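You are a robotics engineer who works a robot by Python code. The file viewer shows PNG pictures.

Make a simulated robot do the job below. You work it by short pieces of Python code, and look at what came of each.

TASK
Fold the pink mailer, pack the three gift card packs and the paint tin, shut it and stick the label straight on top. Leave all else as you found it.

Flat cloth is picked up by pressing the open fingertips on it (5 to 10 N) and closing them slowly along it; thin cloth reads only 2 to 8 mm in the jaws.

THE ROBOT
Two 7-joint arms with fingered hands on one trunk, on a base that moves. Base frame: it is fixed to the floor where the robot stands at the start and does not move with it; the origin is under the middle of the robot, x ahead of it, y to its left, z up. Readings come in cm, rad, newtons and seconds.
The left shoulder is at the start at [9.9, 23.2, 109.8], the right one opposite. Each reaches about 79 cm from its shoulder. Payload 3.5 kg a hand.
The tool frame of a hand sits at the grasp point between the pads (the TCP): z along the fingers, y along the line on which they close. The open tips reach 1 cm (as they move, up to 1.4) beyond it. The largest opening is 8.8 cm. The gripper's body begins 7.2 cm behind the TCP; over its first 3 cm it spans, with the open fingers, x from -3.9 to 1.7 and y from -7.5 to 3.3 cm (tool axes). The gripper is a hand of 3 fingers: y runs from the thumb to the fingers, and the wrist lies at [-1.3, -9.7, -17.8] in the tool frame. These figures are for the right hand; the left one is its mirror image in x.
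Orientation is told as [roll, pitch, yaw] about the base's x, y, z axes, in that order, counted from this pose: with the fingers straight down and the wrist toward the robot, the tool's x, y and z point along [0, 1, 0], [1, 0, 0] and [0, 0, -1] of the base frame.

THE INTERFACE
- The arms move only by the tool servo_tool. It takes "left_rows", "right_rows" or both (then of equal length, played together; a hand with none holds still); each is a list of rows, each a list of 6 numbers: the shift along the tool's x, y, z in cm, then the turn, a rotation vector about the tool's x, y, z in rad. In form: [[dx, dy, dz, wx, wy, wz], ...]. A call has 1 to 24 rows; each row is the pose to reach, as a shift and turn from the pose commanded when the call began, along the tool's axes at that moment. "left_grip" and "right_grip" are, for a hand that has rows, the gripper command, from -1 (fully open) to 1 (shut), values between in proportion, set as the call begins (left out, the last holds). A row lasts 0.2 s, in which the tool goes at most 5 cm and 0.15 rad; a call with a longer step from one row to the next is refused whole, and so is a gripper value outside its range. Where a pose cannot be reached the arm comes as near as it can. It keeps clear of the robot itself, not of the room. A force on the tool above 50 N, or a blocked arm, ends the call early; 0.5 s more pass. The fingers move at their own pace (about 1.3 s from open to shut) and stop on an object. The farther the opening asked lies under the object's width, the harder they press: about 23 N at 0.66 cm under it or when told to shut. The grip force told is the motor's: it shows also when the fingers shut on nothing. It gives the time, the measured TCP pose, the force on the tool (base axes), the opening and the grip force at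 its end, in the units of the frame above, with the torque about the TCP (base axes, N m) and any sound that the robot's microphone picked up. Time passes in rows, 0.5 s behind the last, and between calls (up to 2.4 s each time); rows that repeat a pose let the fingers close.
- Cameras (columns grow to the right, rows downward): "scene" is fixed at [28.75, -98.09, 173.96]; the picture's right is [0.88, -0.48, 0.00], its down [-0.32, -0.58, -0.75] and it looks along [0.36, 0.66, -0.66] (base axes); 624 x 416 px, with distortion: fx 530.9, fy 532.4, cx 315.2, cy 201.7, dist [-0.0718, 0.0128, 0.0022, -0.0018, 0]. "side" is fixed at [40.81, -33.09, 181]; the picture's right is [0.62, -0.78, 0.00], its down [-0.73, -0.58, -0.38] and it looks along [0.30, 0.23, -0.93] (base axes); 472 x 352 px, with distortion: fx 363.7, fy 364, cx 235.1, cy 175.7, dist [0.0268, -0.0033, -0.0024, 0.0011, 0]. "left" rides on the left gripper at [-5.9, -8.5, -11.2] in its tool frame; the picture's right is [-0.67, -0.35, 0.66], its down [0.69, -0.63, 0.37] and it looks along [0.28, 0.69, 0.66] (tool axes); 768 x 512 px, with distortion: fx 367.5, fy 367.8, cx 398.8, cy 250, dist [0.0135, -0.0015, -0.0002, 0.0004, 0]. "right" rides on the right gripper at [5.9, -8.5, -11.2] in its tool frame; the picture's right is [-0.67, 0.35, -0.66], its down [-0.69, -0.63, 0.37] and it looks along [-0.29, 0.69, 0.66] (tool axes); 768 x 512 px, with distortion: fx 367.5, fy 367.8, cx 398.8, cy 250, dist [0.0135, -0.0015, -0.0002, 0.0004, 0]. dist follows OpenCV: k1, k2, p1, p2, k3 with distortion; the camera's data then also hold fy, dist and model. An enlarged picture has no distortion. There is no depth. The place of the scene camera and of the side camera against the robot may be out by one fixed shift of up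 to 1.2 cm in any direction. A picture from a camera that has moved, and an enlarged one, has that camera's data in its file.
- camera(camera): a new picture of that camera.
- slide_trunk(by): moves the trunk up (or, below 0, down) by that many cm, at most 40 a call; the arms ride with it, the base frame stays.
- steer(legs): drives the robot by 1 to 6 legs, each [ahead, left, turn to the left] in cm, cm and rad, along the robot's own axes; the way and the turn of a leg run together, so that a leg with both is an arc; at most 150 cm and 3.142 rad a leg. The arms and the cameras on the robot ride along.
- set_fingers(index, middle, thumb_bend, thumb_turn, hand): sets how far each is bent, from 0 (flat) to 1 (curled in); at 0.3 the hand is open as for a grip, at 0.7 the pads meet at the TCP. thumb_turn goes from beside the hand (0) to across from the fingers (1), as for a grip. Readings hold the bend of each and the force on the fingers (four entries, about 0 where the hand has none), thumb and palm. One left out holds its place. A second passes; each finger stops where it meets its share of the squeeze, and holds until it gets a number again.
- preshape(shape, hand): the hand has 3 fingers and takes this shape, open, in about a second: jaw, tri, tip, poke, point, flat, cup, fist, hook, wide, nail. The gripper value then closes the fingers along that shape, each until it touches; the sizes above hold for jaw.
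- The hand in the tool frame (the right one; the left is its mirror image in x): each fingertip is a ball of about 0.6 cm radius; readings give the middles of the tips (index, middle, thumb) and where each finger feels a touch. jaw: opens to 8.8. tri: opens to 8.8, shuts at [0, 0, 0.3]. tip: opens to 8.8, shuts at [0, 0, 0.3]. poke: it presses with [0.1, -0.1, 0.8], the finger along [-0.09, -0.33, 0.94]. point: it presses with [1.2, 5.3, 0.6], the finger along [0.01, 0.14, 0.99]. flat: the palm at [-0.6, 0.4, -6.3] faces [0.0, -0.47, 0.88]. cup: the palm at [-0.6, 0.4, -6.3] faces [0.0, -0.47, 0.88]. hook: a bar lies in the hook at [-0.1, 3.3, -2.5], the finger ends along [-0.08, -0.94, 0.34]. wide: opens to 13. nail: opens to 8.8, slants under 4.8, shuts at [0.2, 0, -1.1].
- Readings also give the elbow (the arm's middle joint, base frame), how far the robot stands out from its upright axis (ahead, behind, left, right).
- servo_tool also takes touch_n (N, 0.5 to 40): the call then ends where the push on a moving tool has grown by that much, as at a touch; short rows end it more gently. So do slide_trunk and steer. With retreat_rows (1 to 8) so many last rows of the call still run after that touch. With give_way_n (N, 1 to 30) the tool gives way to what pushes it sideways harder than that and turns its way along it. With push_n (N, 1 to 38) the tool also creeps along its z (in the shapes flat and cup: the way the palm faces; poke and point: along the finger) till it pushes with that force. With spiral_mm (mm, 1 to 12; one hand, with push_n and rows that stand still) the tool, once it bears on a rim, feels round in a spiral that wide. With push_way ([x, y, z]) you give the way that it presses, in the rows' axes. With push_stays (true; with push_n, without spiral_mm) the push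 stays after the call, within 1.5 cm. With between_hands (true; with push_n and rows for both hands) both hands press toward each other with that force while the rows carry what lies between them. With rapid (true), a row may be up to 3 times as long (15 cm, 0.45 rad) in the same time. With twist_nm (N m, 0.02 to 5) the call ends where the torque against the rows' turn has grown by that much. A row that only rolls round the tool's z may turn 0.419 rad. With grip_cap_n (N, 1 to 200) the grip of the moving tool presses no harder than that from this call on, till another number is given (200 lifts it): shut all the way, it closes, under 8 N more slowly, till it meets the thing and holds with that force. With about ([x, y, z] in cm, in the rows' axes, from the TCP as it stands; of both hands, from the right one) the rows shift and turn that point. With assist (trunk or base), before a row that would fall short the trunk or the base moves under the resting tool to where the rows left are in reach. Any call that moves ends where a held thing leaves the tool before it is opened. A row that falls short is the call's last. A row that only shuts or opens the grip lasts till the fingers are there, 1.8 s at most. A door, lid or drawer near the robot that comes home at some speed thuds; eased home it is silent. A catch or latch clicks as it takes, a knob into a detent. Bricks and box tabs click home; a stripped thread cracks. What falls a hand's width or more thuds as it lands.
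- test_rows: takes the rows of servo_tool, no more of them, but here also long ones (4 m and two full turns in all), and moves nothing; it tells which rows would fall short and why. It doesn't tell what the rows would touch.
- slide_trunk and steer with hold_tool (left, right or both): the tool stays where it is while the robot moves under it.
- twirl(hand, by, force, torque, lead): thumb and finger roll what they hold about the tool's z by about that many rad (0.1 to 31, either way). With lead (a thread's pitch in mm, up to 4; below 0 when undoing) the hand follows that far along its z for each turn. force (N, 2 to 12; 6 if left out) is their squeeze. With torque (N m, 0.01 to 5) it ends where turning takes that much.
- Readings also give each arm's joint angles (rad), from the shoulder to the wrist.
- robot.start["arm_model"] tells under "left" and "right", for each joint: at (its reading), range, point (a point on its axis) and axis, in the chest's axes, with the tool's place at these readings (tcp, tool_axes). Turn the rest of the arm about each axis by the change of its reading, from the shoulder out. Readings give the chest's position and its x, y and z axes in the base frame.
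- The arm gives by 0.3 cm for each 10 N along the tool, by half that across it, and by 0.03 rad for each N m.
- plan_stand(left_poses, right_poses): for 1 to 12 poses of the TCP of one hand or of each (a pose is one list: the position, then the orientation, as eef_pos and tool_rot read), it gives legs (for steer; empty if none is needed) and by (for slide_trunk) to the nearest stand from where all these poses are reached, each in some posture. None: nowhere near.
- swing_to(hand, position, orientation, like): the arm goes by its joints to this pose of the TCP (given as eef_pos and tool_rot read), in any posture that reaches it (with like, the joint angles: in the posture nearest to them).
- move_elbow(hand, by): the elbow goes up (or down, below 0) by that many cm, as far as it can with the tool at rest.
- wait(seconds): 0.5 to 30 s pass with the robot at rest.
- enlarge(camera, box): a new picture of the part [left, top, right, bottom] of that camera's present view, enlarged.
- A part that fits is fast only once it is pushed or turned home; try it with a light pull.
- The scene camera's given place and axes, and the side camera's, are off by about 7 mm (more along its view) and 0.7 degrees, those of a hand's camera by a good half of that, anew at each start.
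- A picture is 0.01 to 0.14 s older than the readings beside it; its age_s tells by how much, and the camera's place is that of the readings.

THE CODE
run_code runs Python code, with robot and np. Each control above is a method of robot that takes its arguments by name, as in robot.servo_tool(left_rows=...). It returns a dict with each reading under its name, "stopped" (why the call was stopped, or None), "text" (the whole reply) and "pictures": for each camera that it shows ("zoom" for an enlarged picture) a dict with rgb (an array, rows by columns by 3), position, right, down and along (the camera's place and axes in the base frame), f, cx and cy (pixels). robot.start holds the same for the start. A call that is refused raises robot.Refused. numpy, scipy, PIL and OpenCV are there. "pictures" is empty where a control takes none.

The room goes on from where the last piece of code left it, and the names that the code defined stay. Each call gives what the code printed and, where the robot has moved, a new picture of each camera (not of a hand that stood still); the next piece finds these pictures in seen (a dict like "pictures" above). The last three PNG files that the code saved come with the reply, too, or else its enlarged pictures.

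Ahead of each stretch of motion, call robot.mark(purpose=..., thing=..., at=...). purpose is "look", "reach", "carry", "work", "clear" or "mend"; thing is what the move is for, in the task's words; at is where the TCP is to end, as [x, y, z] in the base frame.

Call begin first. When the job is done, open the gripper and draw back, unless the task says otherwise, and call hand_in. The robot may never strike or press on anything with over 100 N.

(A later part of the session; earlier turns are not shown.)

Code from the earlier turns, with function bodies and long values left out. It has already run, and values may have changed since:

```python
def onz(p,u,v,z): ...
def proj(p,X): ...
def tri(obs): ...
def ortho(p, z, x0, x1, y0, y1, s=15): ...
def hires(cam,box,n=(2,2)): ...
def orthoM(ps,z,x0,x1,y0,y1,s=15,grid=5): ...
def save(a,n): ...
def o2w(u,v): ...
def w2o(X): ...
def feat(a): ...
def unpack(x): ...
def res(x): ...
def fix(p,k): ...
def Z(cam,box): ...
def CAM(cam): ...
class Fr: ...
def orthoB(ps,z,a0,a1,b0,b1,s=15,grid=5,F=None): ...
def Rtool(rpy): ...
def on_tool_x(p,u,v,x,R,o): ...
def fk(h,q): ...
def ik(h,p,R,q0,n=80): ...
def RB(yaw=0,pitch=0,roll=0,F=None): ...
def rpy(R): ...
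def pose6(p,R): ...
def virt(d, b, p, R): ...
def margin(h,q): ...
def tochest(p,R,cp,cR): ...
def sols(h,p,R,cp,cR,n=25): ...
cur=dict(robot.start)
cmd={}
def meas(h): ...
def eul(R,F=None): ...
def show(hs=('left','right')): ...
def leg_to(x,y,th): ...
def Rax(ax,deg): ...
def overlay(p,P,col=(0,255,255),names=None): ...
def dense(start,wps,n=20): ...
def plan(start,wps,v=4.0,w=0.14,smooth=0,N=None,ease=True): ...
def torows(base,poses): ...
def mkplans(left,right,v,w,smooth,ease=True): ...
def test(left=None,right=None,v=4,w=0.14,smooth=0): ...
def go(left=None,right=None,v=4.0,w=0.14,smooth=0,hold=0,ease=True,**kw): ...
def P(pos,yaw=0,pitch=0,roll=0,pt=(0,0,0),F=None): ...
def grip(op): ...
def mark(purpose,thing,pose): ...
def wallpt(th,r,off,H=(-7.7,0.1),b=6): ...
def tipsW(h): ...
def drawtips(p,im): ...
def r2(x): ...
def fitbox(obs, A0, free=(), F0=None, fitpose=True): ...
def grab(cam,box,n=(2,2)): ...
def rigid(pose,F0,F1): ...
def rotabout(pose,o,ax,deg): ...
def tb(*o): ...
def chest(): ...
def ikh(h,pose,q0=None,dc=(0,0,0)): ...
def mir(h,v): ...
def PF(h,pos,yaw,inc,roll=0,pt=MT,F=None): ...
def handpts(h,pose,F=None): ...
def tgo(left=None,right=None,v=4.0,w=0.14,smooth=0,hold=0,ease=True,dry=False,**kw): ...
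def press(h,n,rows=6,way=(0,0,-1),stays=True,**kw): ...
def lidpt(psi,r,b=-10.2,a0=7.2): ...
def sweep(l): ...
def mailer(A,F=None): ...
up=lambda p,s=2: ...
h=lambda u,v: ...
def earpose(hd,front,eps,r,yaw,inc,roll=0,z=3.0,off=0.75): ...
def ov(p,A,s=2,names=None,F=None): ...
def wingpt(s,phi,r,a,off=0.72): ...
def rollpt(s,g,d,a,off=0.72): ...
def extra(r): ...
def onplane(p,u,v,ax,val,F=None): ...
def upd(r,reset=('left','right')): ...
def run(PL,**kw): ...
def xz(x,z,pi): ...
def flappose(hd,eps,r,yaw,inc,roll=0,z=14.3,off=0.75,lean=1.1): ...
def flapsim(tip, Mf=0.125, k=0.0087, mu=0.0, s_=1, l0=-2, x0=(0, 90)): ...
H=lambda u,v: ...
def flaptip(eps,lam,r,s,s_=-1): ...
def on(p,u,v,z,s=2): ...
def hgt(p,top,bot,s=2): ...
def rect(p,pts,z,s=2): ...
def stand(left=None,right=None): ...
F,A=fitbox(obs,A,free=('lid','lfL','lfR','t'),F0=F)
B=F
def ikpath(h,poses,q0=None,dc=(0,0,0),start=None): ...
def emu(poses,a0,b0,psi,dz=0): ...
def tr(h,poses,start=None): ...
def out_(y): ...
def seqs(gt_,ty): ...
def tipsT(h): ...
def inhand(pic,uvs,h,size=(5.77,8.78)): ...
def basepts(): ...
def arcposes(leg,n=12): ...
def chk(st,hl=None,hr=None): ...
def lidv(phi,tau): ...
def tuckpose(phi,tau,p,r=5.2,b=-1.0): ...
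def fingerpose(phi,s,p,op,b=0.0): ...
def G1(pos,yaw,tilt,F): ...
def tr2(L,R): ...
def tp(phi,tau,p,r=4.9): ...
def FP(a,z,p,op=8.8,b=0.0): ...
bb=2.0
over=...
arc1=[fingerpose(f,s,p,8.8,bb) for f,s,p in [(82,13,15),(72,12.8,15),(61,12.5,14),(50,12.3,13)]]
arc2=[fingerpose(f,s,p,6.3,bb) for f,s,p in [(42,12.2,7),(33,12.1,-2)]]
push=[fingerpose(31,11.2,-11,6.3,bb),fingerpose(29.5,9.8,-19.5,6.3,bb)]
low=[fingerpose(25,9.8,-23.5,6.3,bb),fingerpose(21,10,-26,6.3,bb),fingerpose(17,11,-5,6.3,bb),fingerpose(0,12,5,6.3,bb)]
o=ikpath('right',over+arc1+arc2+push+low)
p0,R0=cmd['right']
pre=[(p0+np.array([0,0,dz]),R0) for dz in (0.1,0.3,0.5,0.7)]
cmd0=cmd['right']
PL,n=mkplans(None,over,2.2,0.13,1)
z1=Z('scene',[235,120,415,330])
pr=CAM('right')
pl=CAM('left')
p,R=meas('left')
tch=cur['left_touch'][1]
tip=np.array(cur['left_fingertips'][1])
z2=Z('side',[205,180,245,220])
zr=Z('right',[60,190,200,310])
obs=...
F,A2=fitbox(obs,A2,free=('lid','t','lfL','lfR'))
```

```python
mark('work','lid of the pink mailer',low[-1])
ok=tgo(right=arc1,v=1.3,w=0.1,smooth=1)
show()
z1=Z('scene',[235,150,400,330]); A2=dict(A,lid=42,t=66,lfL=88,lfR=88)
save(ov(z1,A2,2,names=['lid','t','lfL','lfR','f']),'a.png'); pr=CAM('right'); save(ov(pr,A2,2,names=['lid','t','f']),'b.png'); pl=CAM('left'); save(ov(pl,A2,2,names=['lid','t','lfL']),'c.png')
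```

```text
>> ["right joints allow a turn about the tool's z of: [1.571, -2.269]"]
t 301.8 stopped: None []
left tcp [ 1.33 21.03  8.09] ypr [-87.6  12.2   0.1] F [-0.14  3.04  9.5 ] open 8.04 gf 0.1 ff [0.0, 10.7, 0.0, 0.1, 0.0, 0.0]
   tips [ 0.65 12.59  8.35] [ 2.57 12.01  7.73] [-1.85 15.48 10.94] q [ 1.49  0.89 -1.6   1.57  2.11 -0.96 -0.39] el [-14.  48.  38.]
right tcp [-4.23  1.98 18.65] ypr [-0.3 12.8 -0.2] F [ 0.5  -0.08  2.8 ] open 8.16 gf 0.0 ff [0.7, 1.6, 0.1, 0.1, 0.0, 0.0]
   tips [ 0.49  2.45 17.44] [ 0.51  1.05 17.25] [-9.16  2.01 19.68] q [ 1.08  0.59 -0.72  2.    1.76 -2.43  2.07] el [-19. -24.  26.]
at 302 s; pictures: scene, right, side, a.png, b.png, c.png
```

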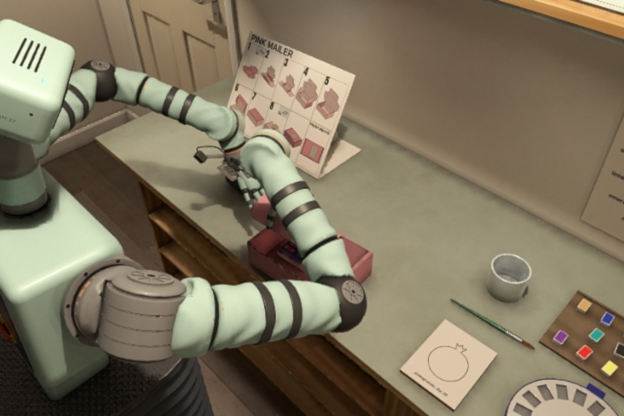

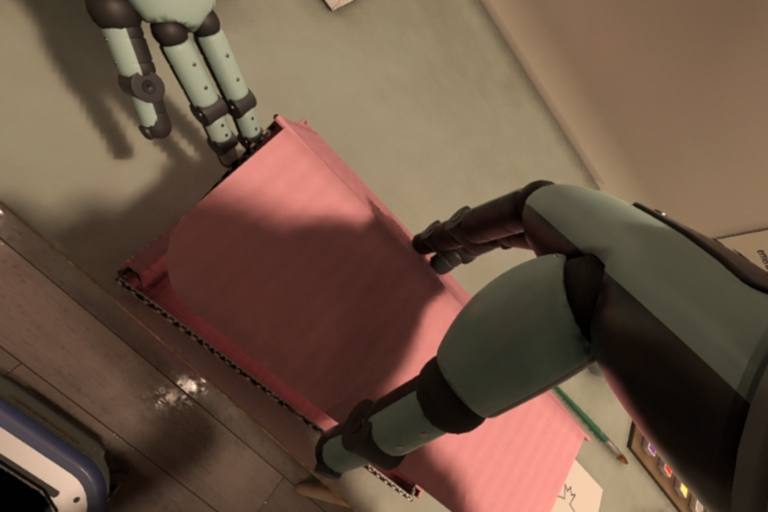

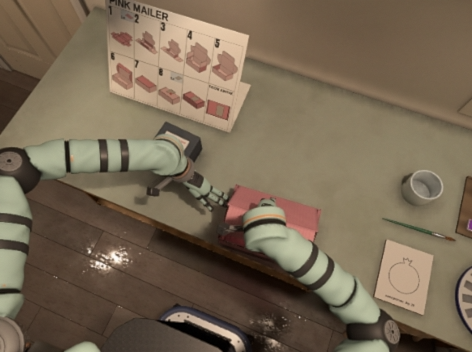

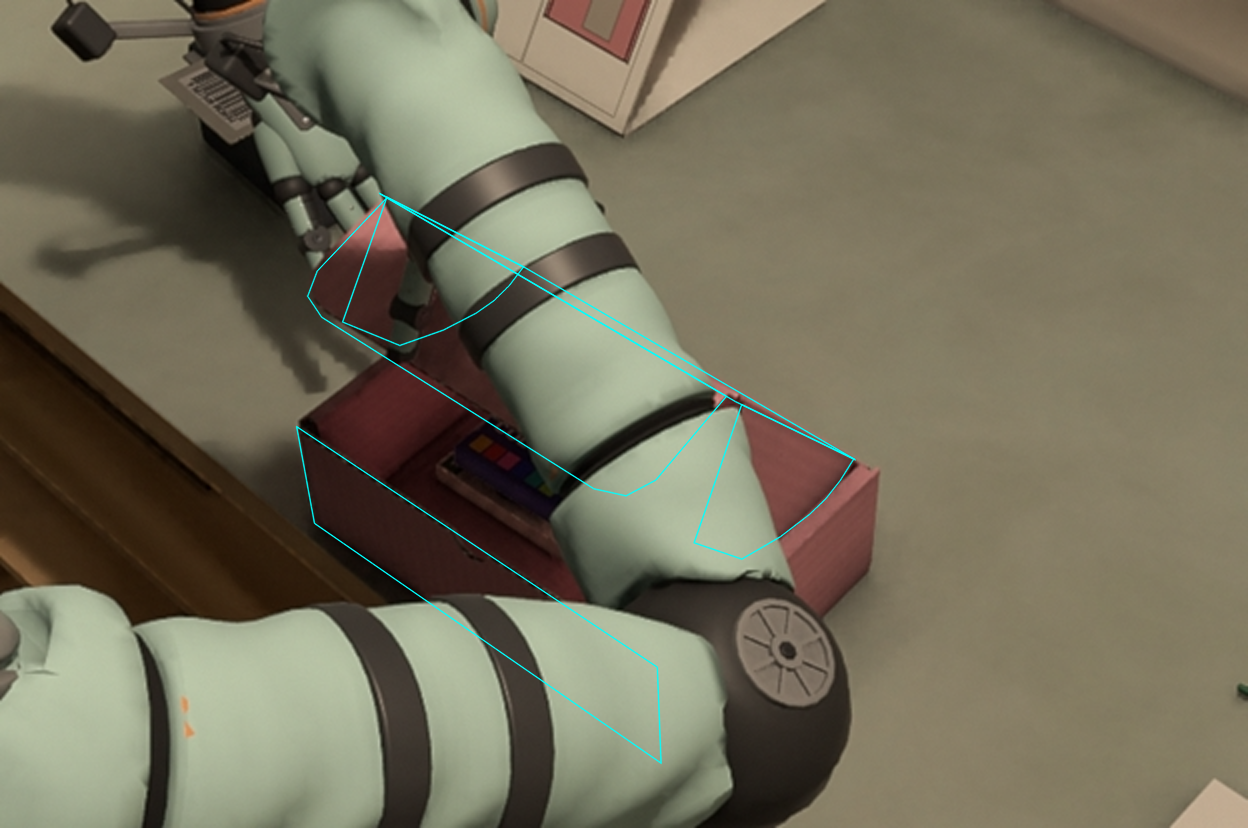

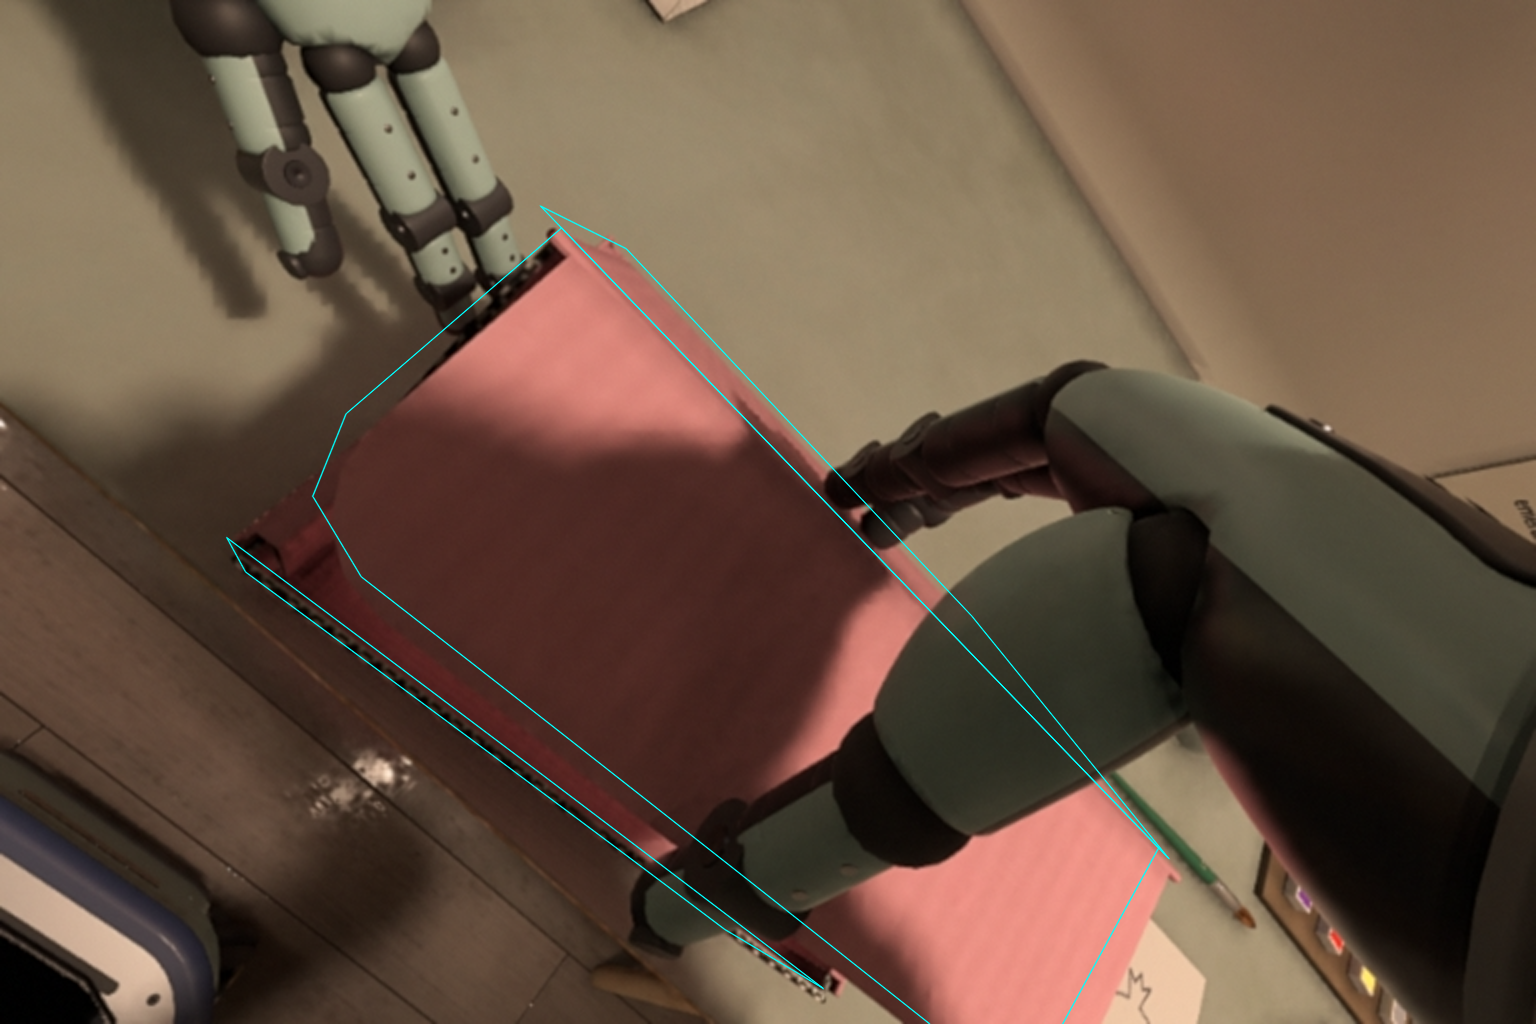

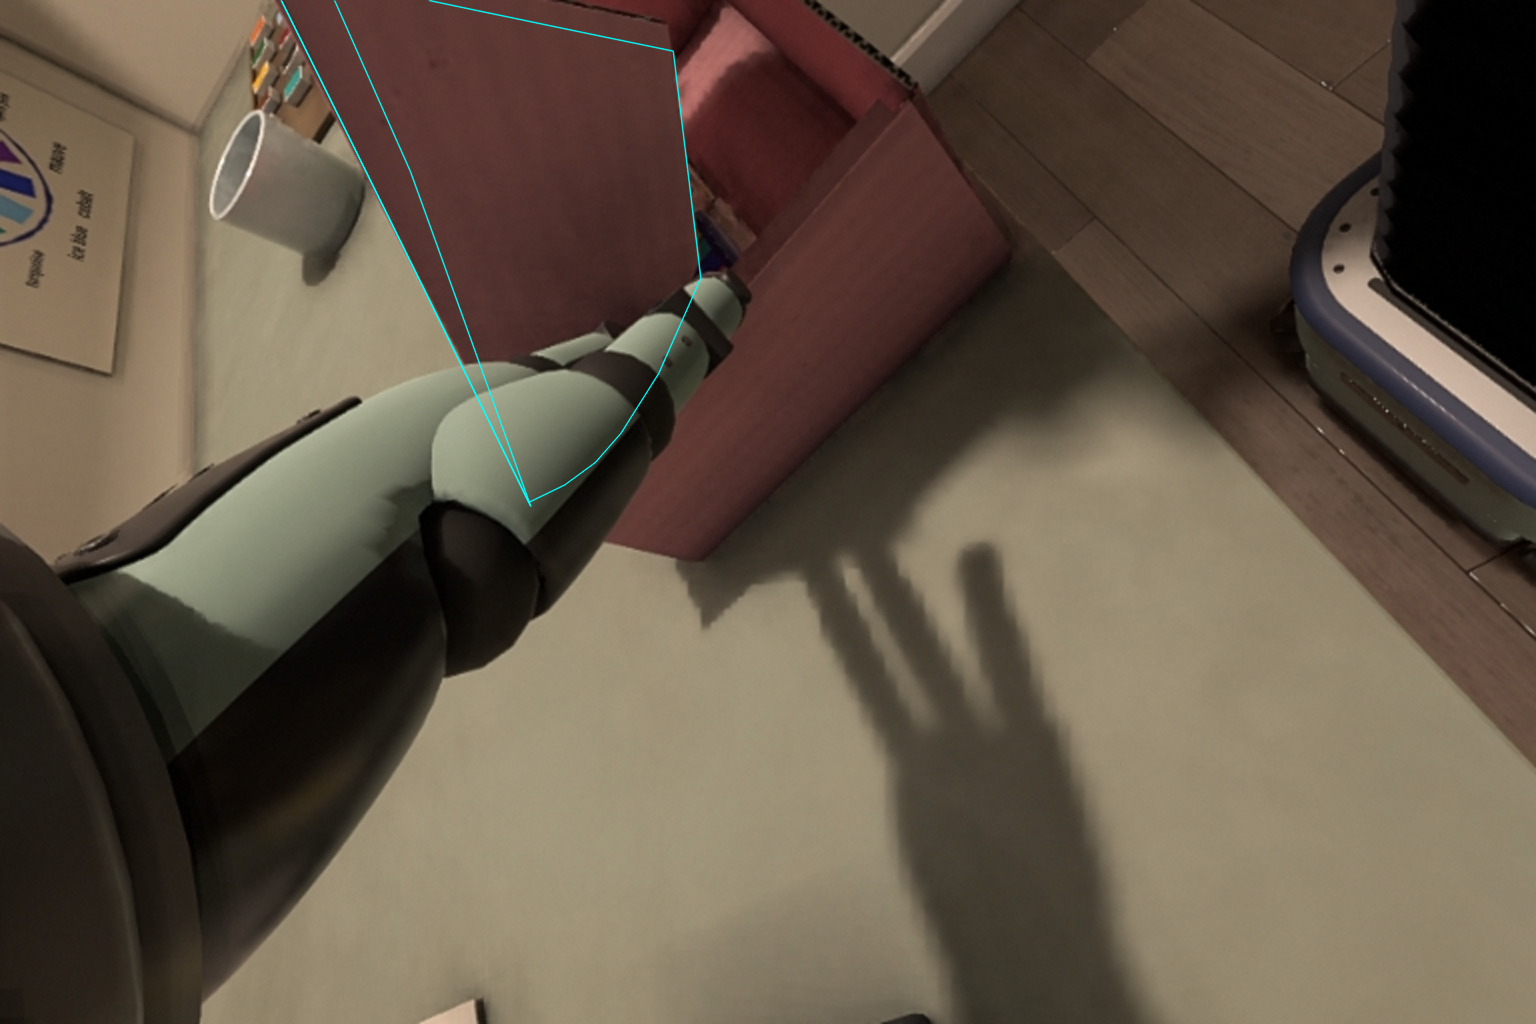

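```python
ok=tgo(right=arc2+push[:1],v=1.0,w=0.09,smooth=1,rg=grip(6.4))
show()
z1=Z('scene',[235,170,400,330]); A2=dict(A,lid=61,t=82,lfL=88,lfR=88)
save(ov(z1,A2,2,names=['lid','t','f']),'a.png'); pr=CAM('right'); save(ov(pr,A2,2,names=['lid','t','f']),'b.png'); pl=CAM('left'); save(ov(pl,A2,2,names=['lid','t','lfL']),'c.png')
```

```text
>> ["right joints allow a turn about the tool's z of: [0.873, -5.585]"]
t 304.1 stopped: None []
left tcp [ 1.3  21.01  8.11] ypr [-87.5  12.3   0.2] F [-0.08  2.91  9.8 ] open 8.04 gf 0.1 ff [0.0, 10.5, 0.0, 0.1, 0.1, 0.0]
   tips [ 0.62 12.56  8.35] [ 2.55 11.99  7.73] [-1.88 15.45 10.95] q [ 1.49  0.89 -1.6   1.56  2.11 -0.96 -0.39] el [-14.  48.  38.]
right tcp [-5.11  2.22 13.32] ypr [ -0.3 -10.9   0.1] F [-2.41 -0.16  2.1 ] open 6.99 gf 5.3 ff [2.0, 0.0, 0.0, 0.1, 2.4, 0.0]
   tips [-1.34  2.59 13.4 ] [-0.78  1.32 13.77] [-8.47  2.25 12.44] q [ 0.78  0.59 -0.85  2.24  0.91 -2.13  1.88] el [-25. -25.  19.]
at 304 s; pictures: scene, right, side, a.png, b.png, c.png
```

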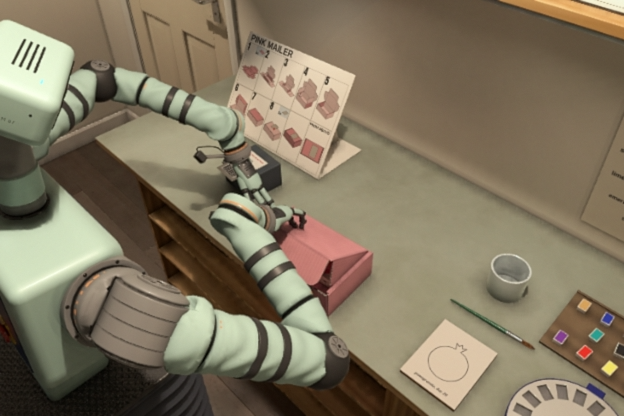

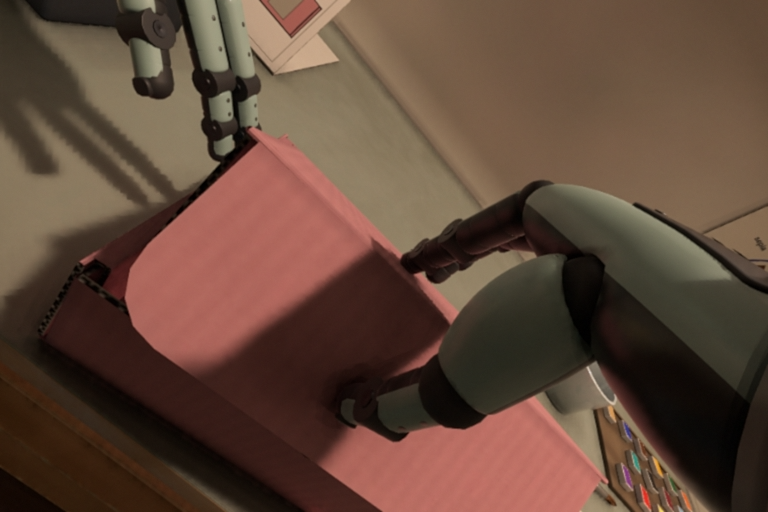

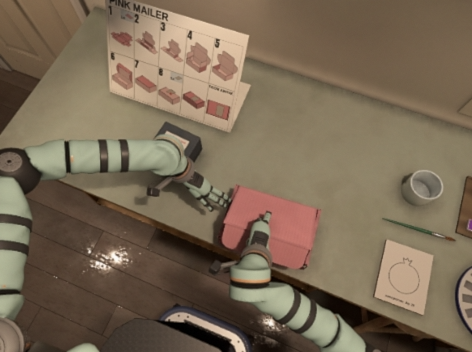

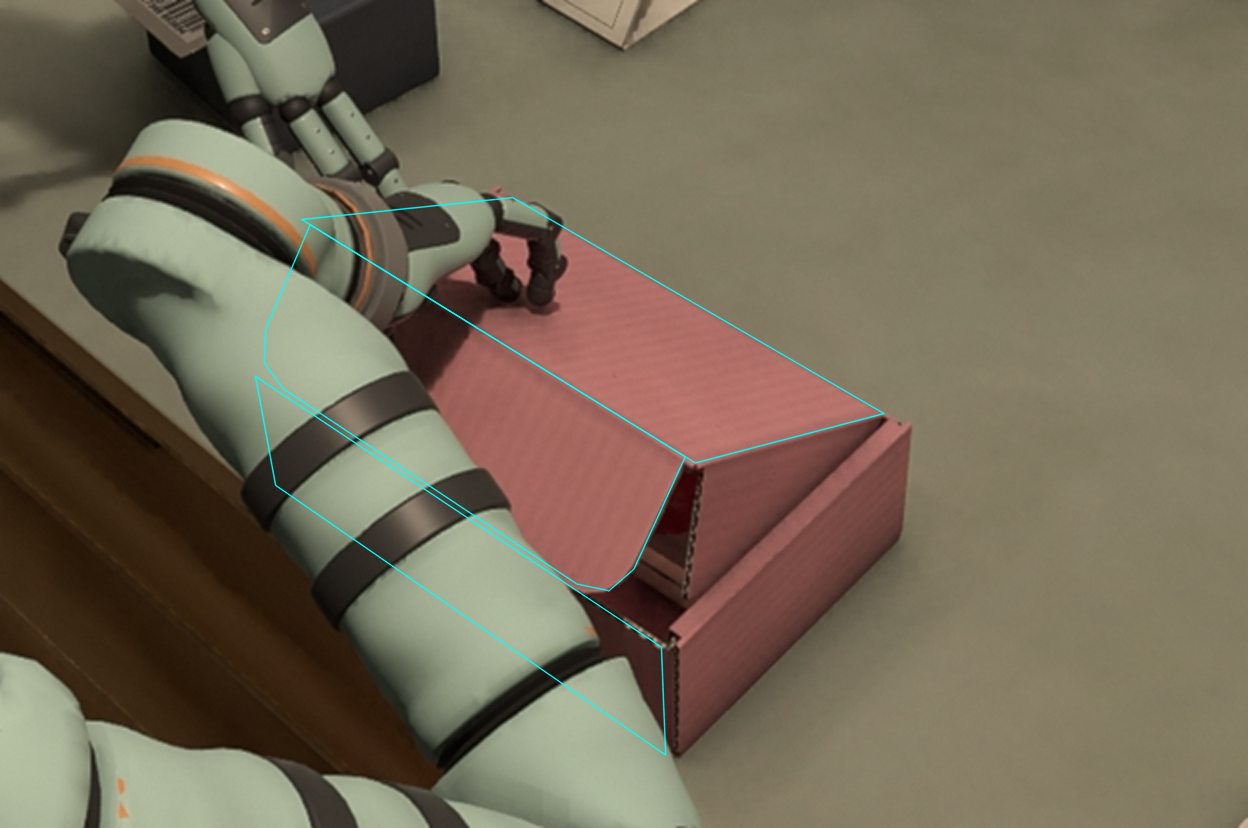

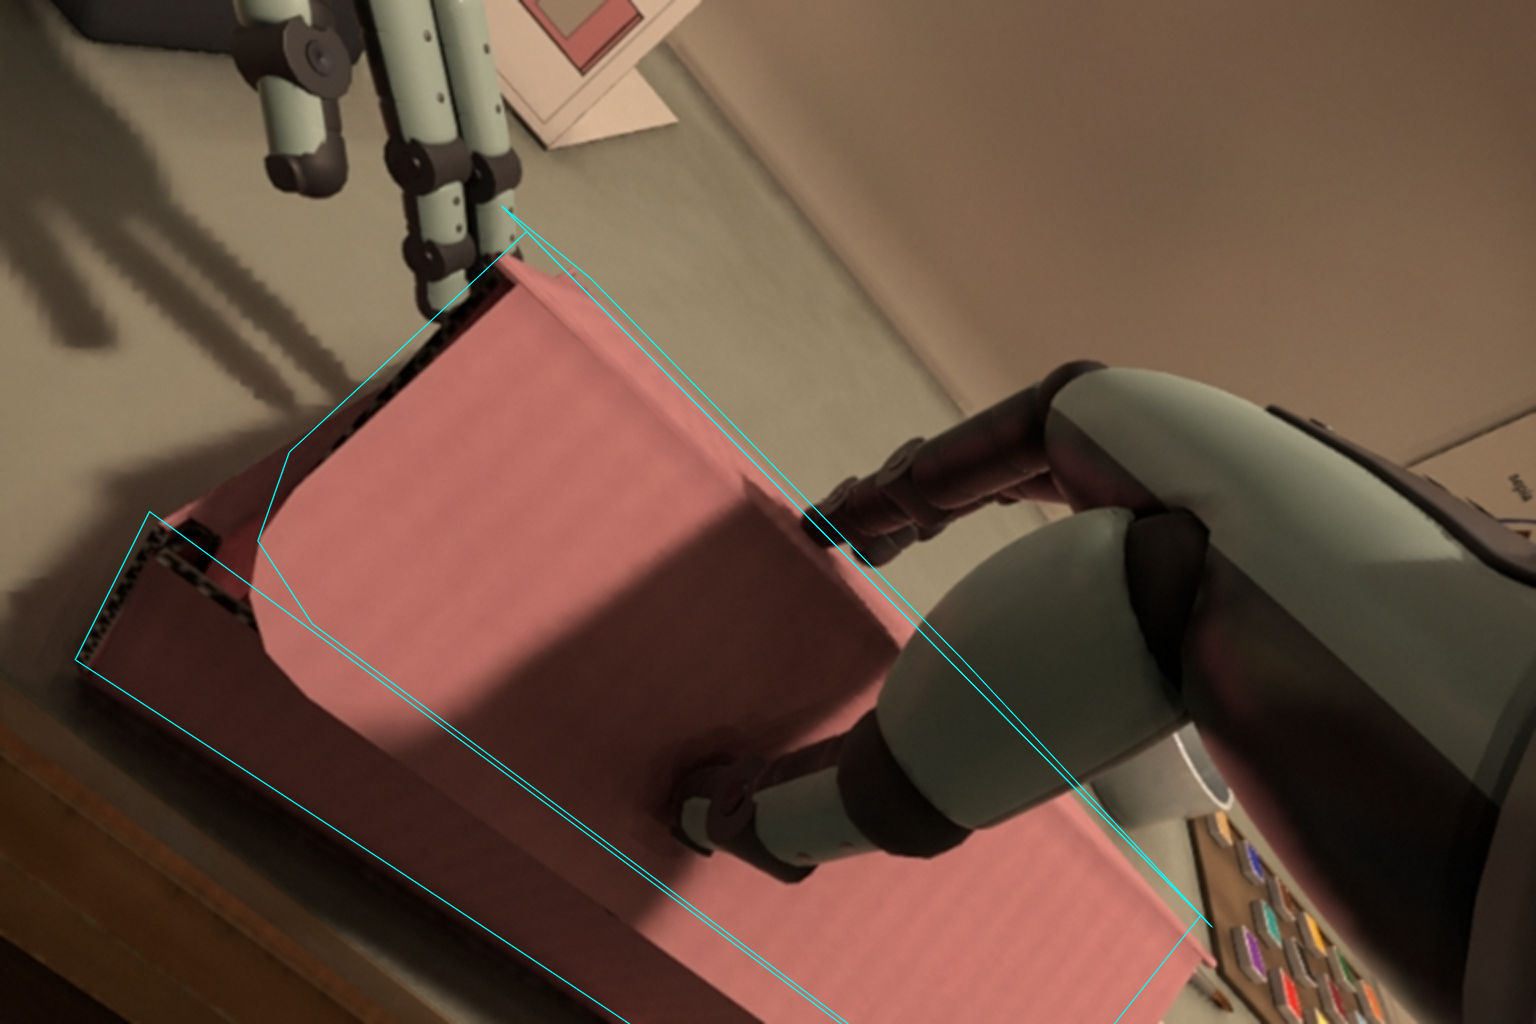

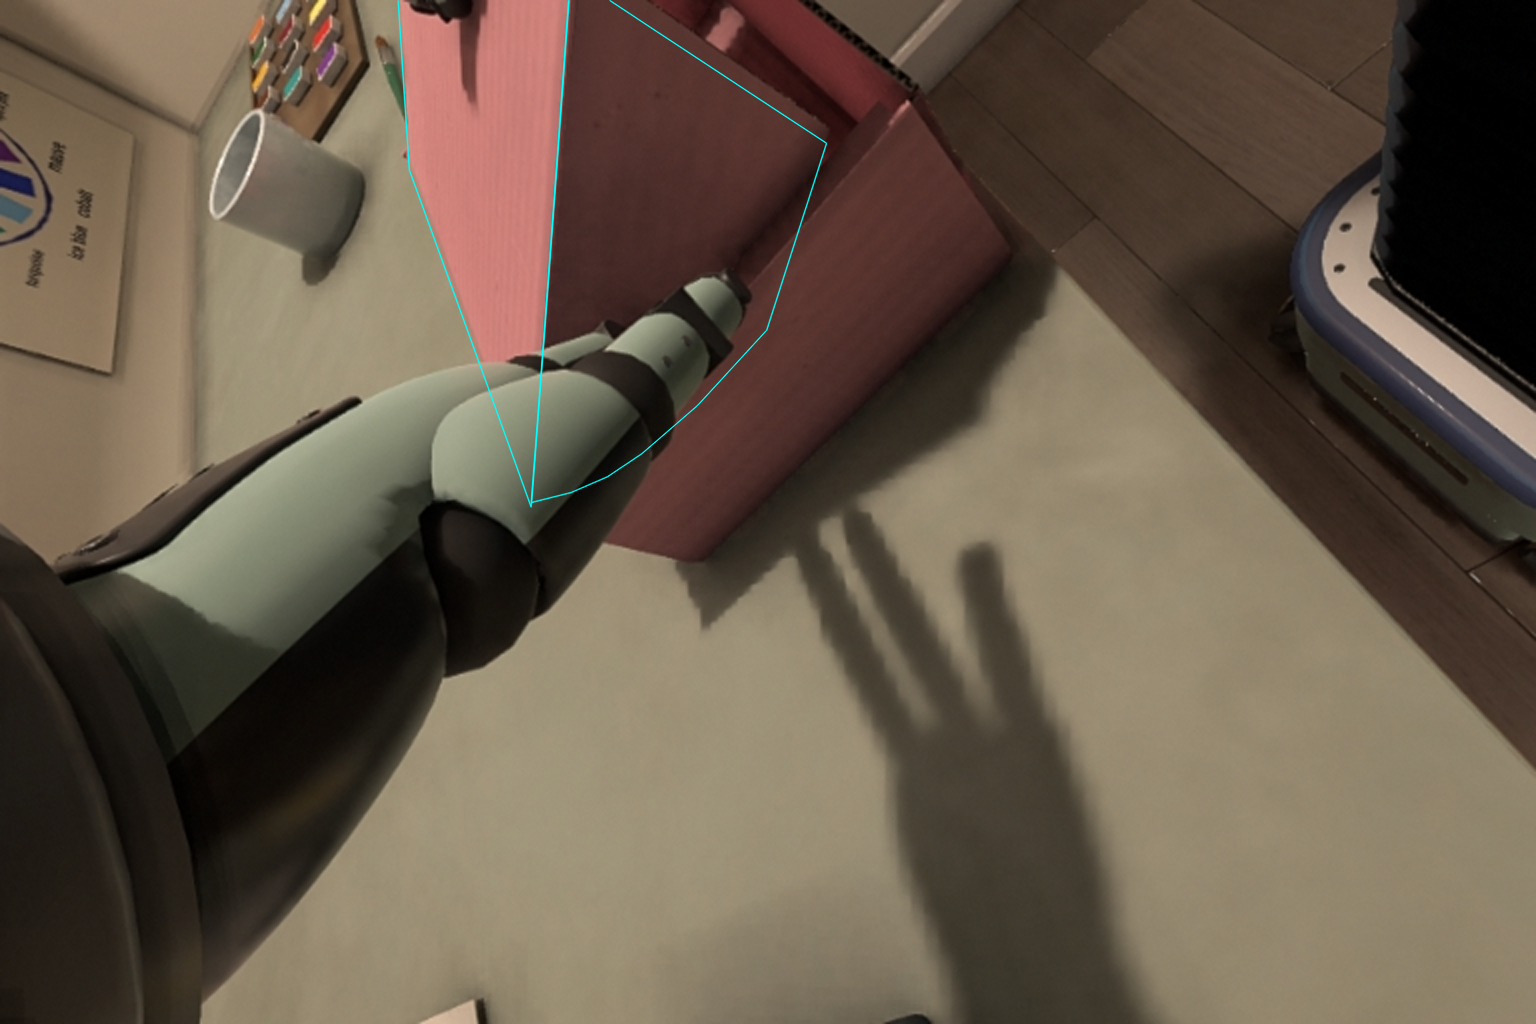

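```python
ok=tgo(right=push[1:],v=0.5,w=0.06)
show()
z1=Z('scene',[290,240,370,320]); A2=dict(A,lid=62.5,t=100,lfL=88,lfR=88); z2=Z('side',[205,200,330,285])
save(ov(z1,A2,2,names=['lid','t','f']),'a.png'); pr=CAM('right'); save(ov(pr,A2,2,names=['lid','t','f']),'b.png'); save(ov(z2,A2,2,names=['lid','t','f']),'c.png')
```

```text
>> ["right joints allow a turn about the tool's z of: [1.047, -1.396]", 'stopped in row 5 (right hand): the held thing left the tool; the commanded pose is now the measured one']
SHORT/STOP stopped in row 5 (right hand): the held thing left the tool; the commanded pose is now the measured one
t 305.9 stopped: stopped in row 5 (right hand): the held thing left the tool; the commanded pose is now the measured one []
left tcp [ 1.32 21.    8.1 ] ypr [-87.5  12.3   0.2] F [0.67 3.49 9.5 ] open 8.04 gf 0.0 ff [0.0, 10.5, 0.0, 0.1, 0.1, 0.0]
   tips [ 0.64 12.56  8.34] [ 2.63 11.97  7.87] [-1.86 15.45 10.94] q [ 1.49  0.89 -1.6   1.56  2.11 -0.96 -0.38] el [-14.  48.  38.]
right tcp [-4.19  1.98 11.9 ] ypr [  0.1 -18.7   0.1] F [-1.87 -1.01  2.5 ] open 6.51 gf 0.1 ff [0.0, 0.0, 0.0, 0.1, 2.3, 0.0]
   tips [-0.55  2.41 12.77] [-0.47  1.1  12.81] [-8.07  1.9  10.38] q [ 0.76  0.63 -0.96  2.22  0.63 -1.95  1.85] el [-27. -26.  19.]
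at 306 s; pictures: scene, right, side, a.png, b.png, c.png
```

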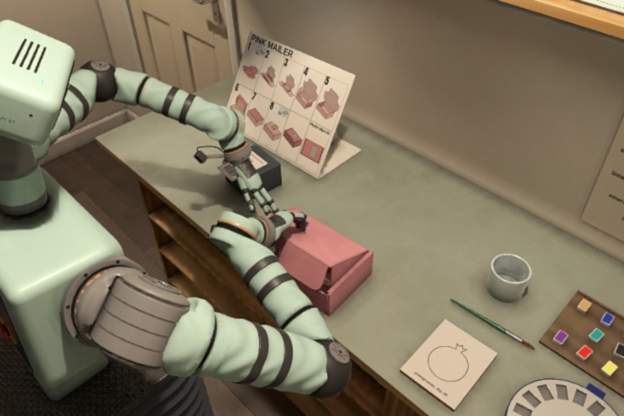

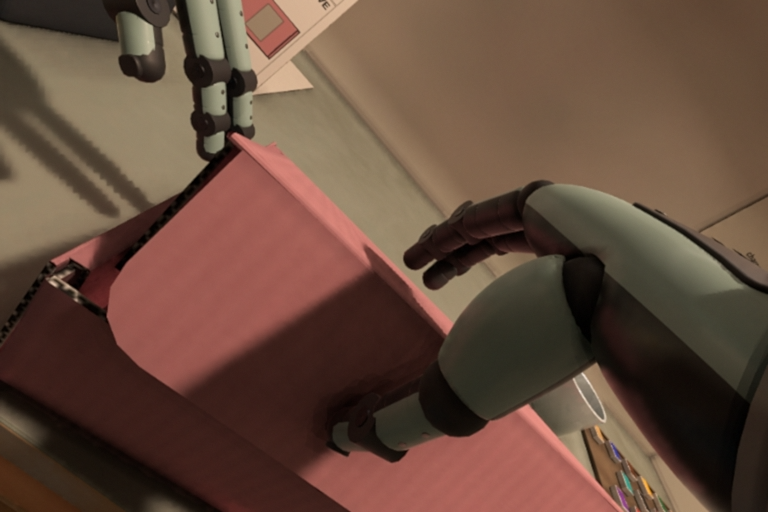

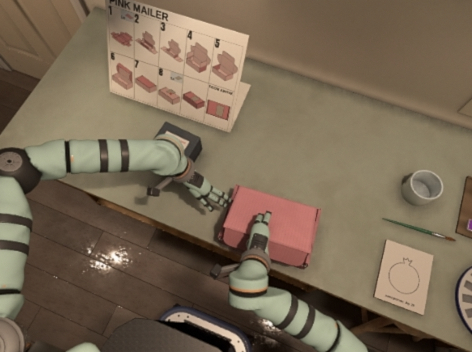

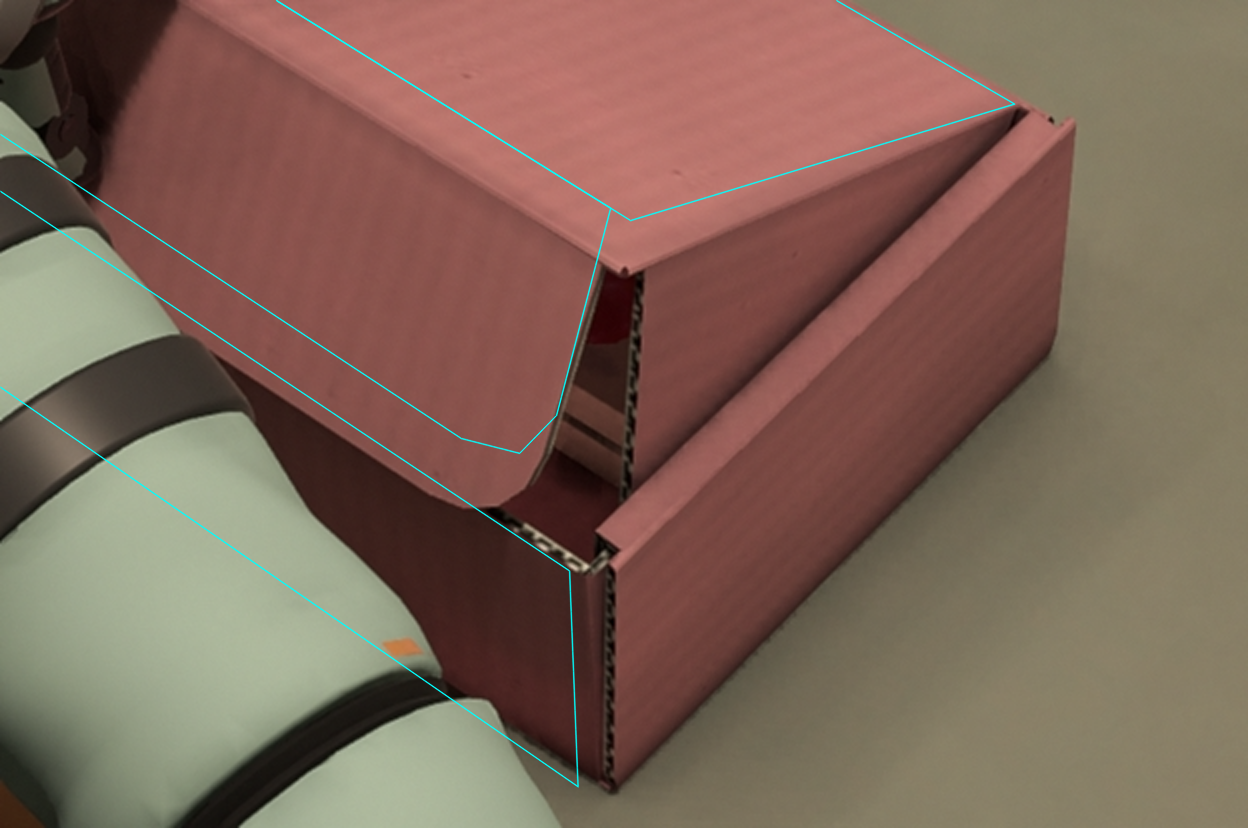

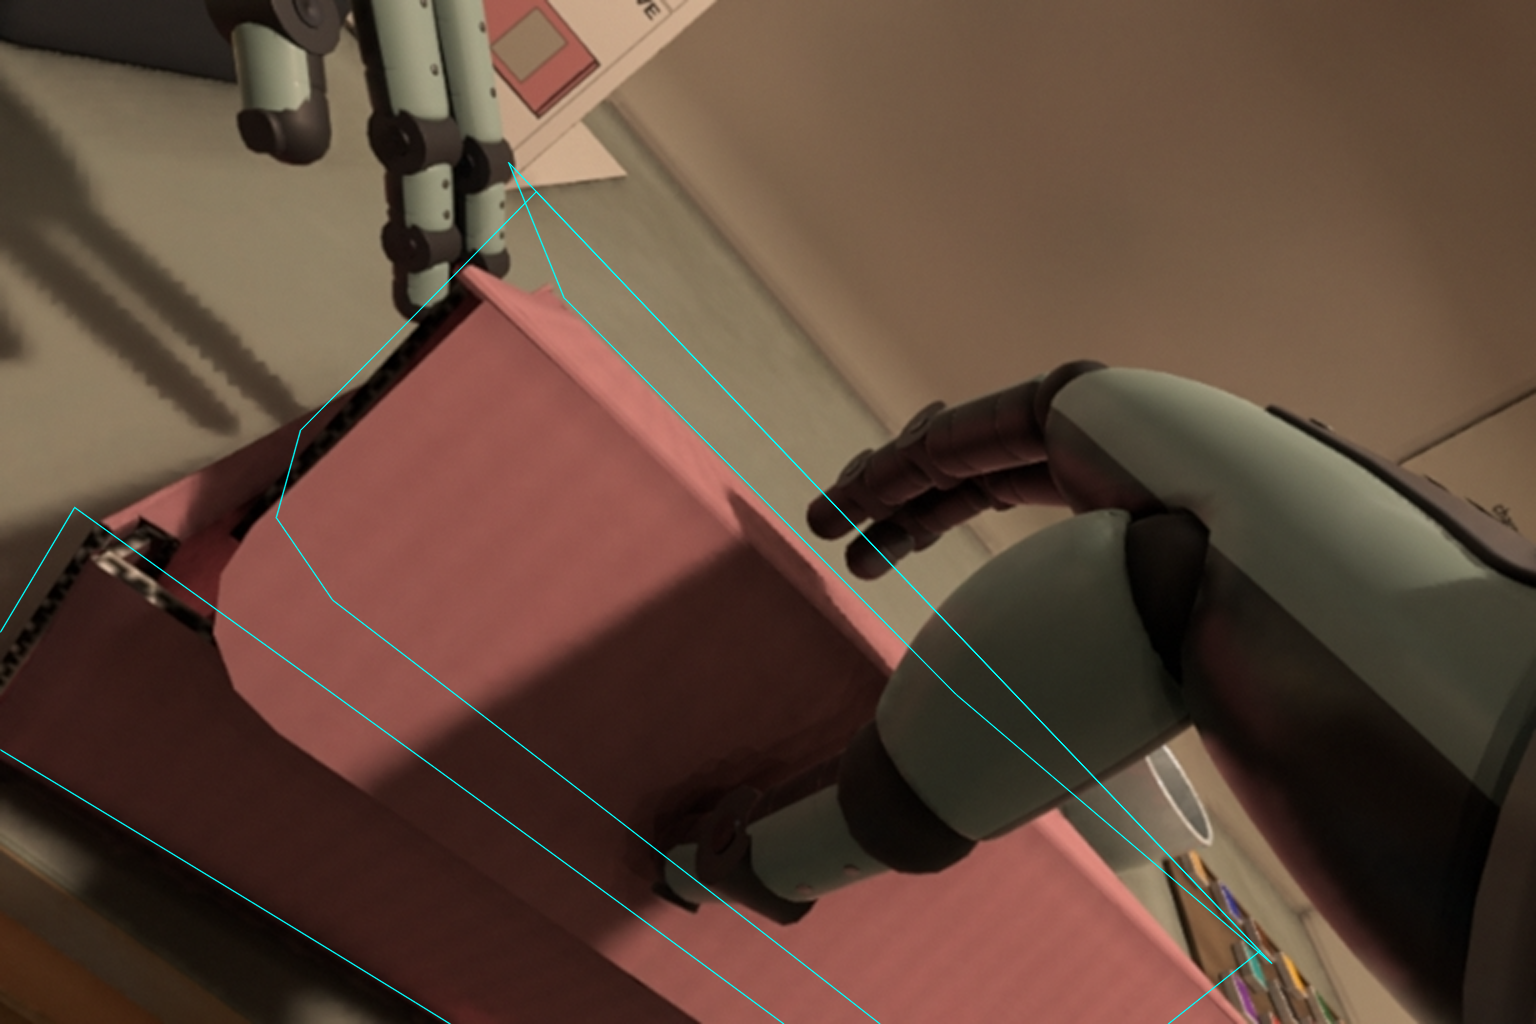

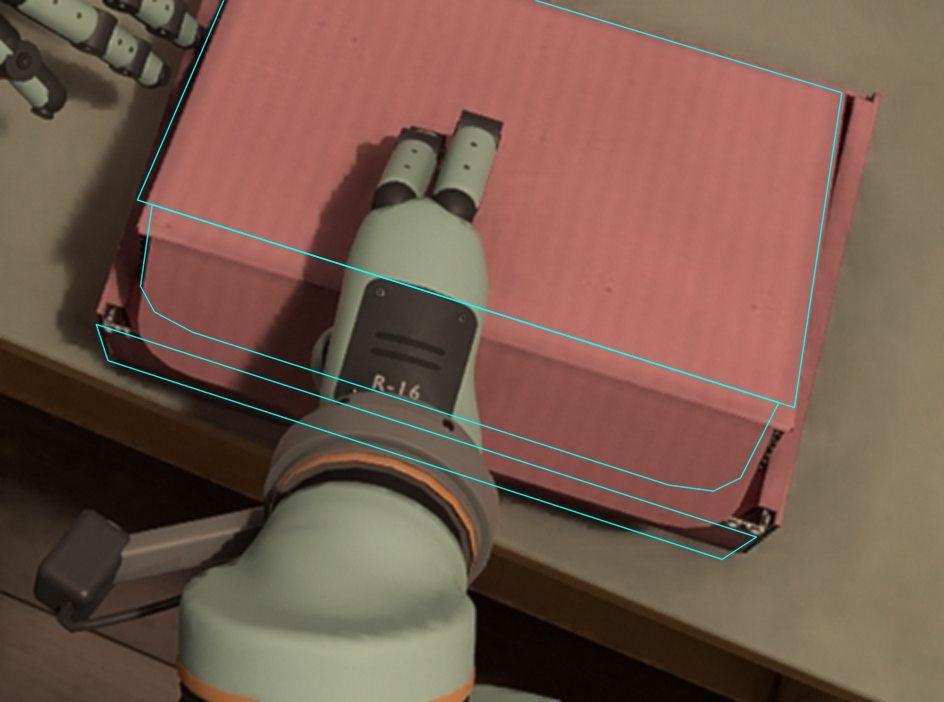

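```python
obs=[(z1,H(626,272),'lid',3),(z1,H(1021,108),'lid',0),(z1,H(240,371),'t',(4,5)),(z1,H(420,488),'t',(4,5)),(z1,H(590,572),'f',3),(z1,H(520,524),'f',(2,3)),(z1,H(612,793),'sR',0),(z1,H(1052,354),'sR',1),(z1,H(1075,120),'sR',2),(z1,H(616,568),'sR',3),
     (z2,H(137,230),'lid',2),(z2,H(794,428),'lid',3),(z2,H(848,95),'lid',0),(z2,H(230,389),'t',(4,5)),(z2,H(640,516),'t',(4,5)),(z2,H(104,325),'f',2),(z2,H(762,531),'f',3),(z2,H(783,524),'sR',3),(z2,H(879,94),'sR',2),(z2,H(97,313),'sL',3)]
F,A2=fitbox(obs,dict(A2,lid=68,t=88),free=('lid','t','f','b'))
Pn=mailer(A2,F); print('F in B',B.l(F.o),np.degrees(F.th-B.th))
print('tuck tip',B.l(Pn['t'][4]).round(2),B.l(Pn['t'][5]).round(2),'crease',B.l(Pn['t'][1]).round(2),'wall top',B.l(Pn['f'][2]).round(2),B.l(Pn['f'][3]).round(2),'hinge',B.l(Pn['lid'][0]).round(2))
p,R=meas('right'); print('touch',B.l(p+R@np.array(cur['right_touch'][2])).round(2))
print('tri wall corner',tb((z1,590/2,572/2),(z2,762/2,531/2)),'lid corner',tb((z1,626/2,272/2),(z2,794/2,428/2)),tb((pr,467/2,268/2),(z2,137/2,230/2)),tb((pr,103/2,556/2),(z2,104/2,325/2)))
save(ov(z1,A2,2,names=['lid','t','f','sR'],F=F),'a.png'); save(ov(z2,A2,2,names=['lid','t','f'],F=F),'c.png'); save(ov(pr,A2,2,names=['lid','t','f'],F=F),'b.png')
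```

```text
pose in T [9.68 0.74] 5.0 {'lid': 62.3, 't': 90.2, 'f': 86.4, 'b': 91.9} rms 0.048
F in B [ 0.35 -0.27  0.  ] 0.5148345207061017
tuck tip [-8.73  7.95  7.87] [-8.58 -8.65  7.87] crease [-5.83  9.97 13.95] wall top [-7.92 11.25  7.44] [ -7.71 -11.95   7.44] hinge [  7.91 -11.01   7.4 ]
touch [-7.75  1.86 10.14]
tri wall corner (array([ -7.65, -11.83,   7.23]), [0.05, 0.05]) lid corner (array([ -5.59, -11.09,  13.89]), [0.01, 0.01]) (array([-5.76, 10.41, 13.47]), [0.2, 0.2]) (array([-7.67, 11.25,  6.4 ]), [0.17, 0.17])
at 306 s; pictures: a.png, c.png, b.png
```

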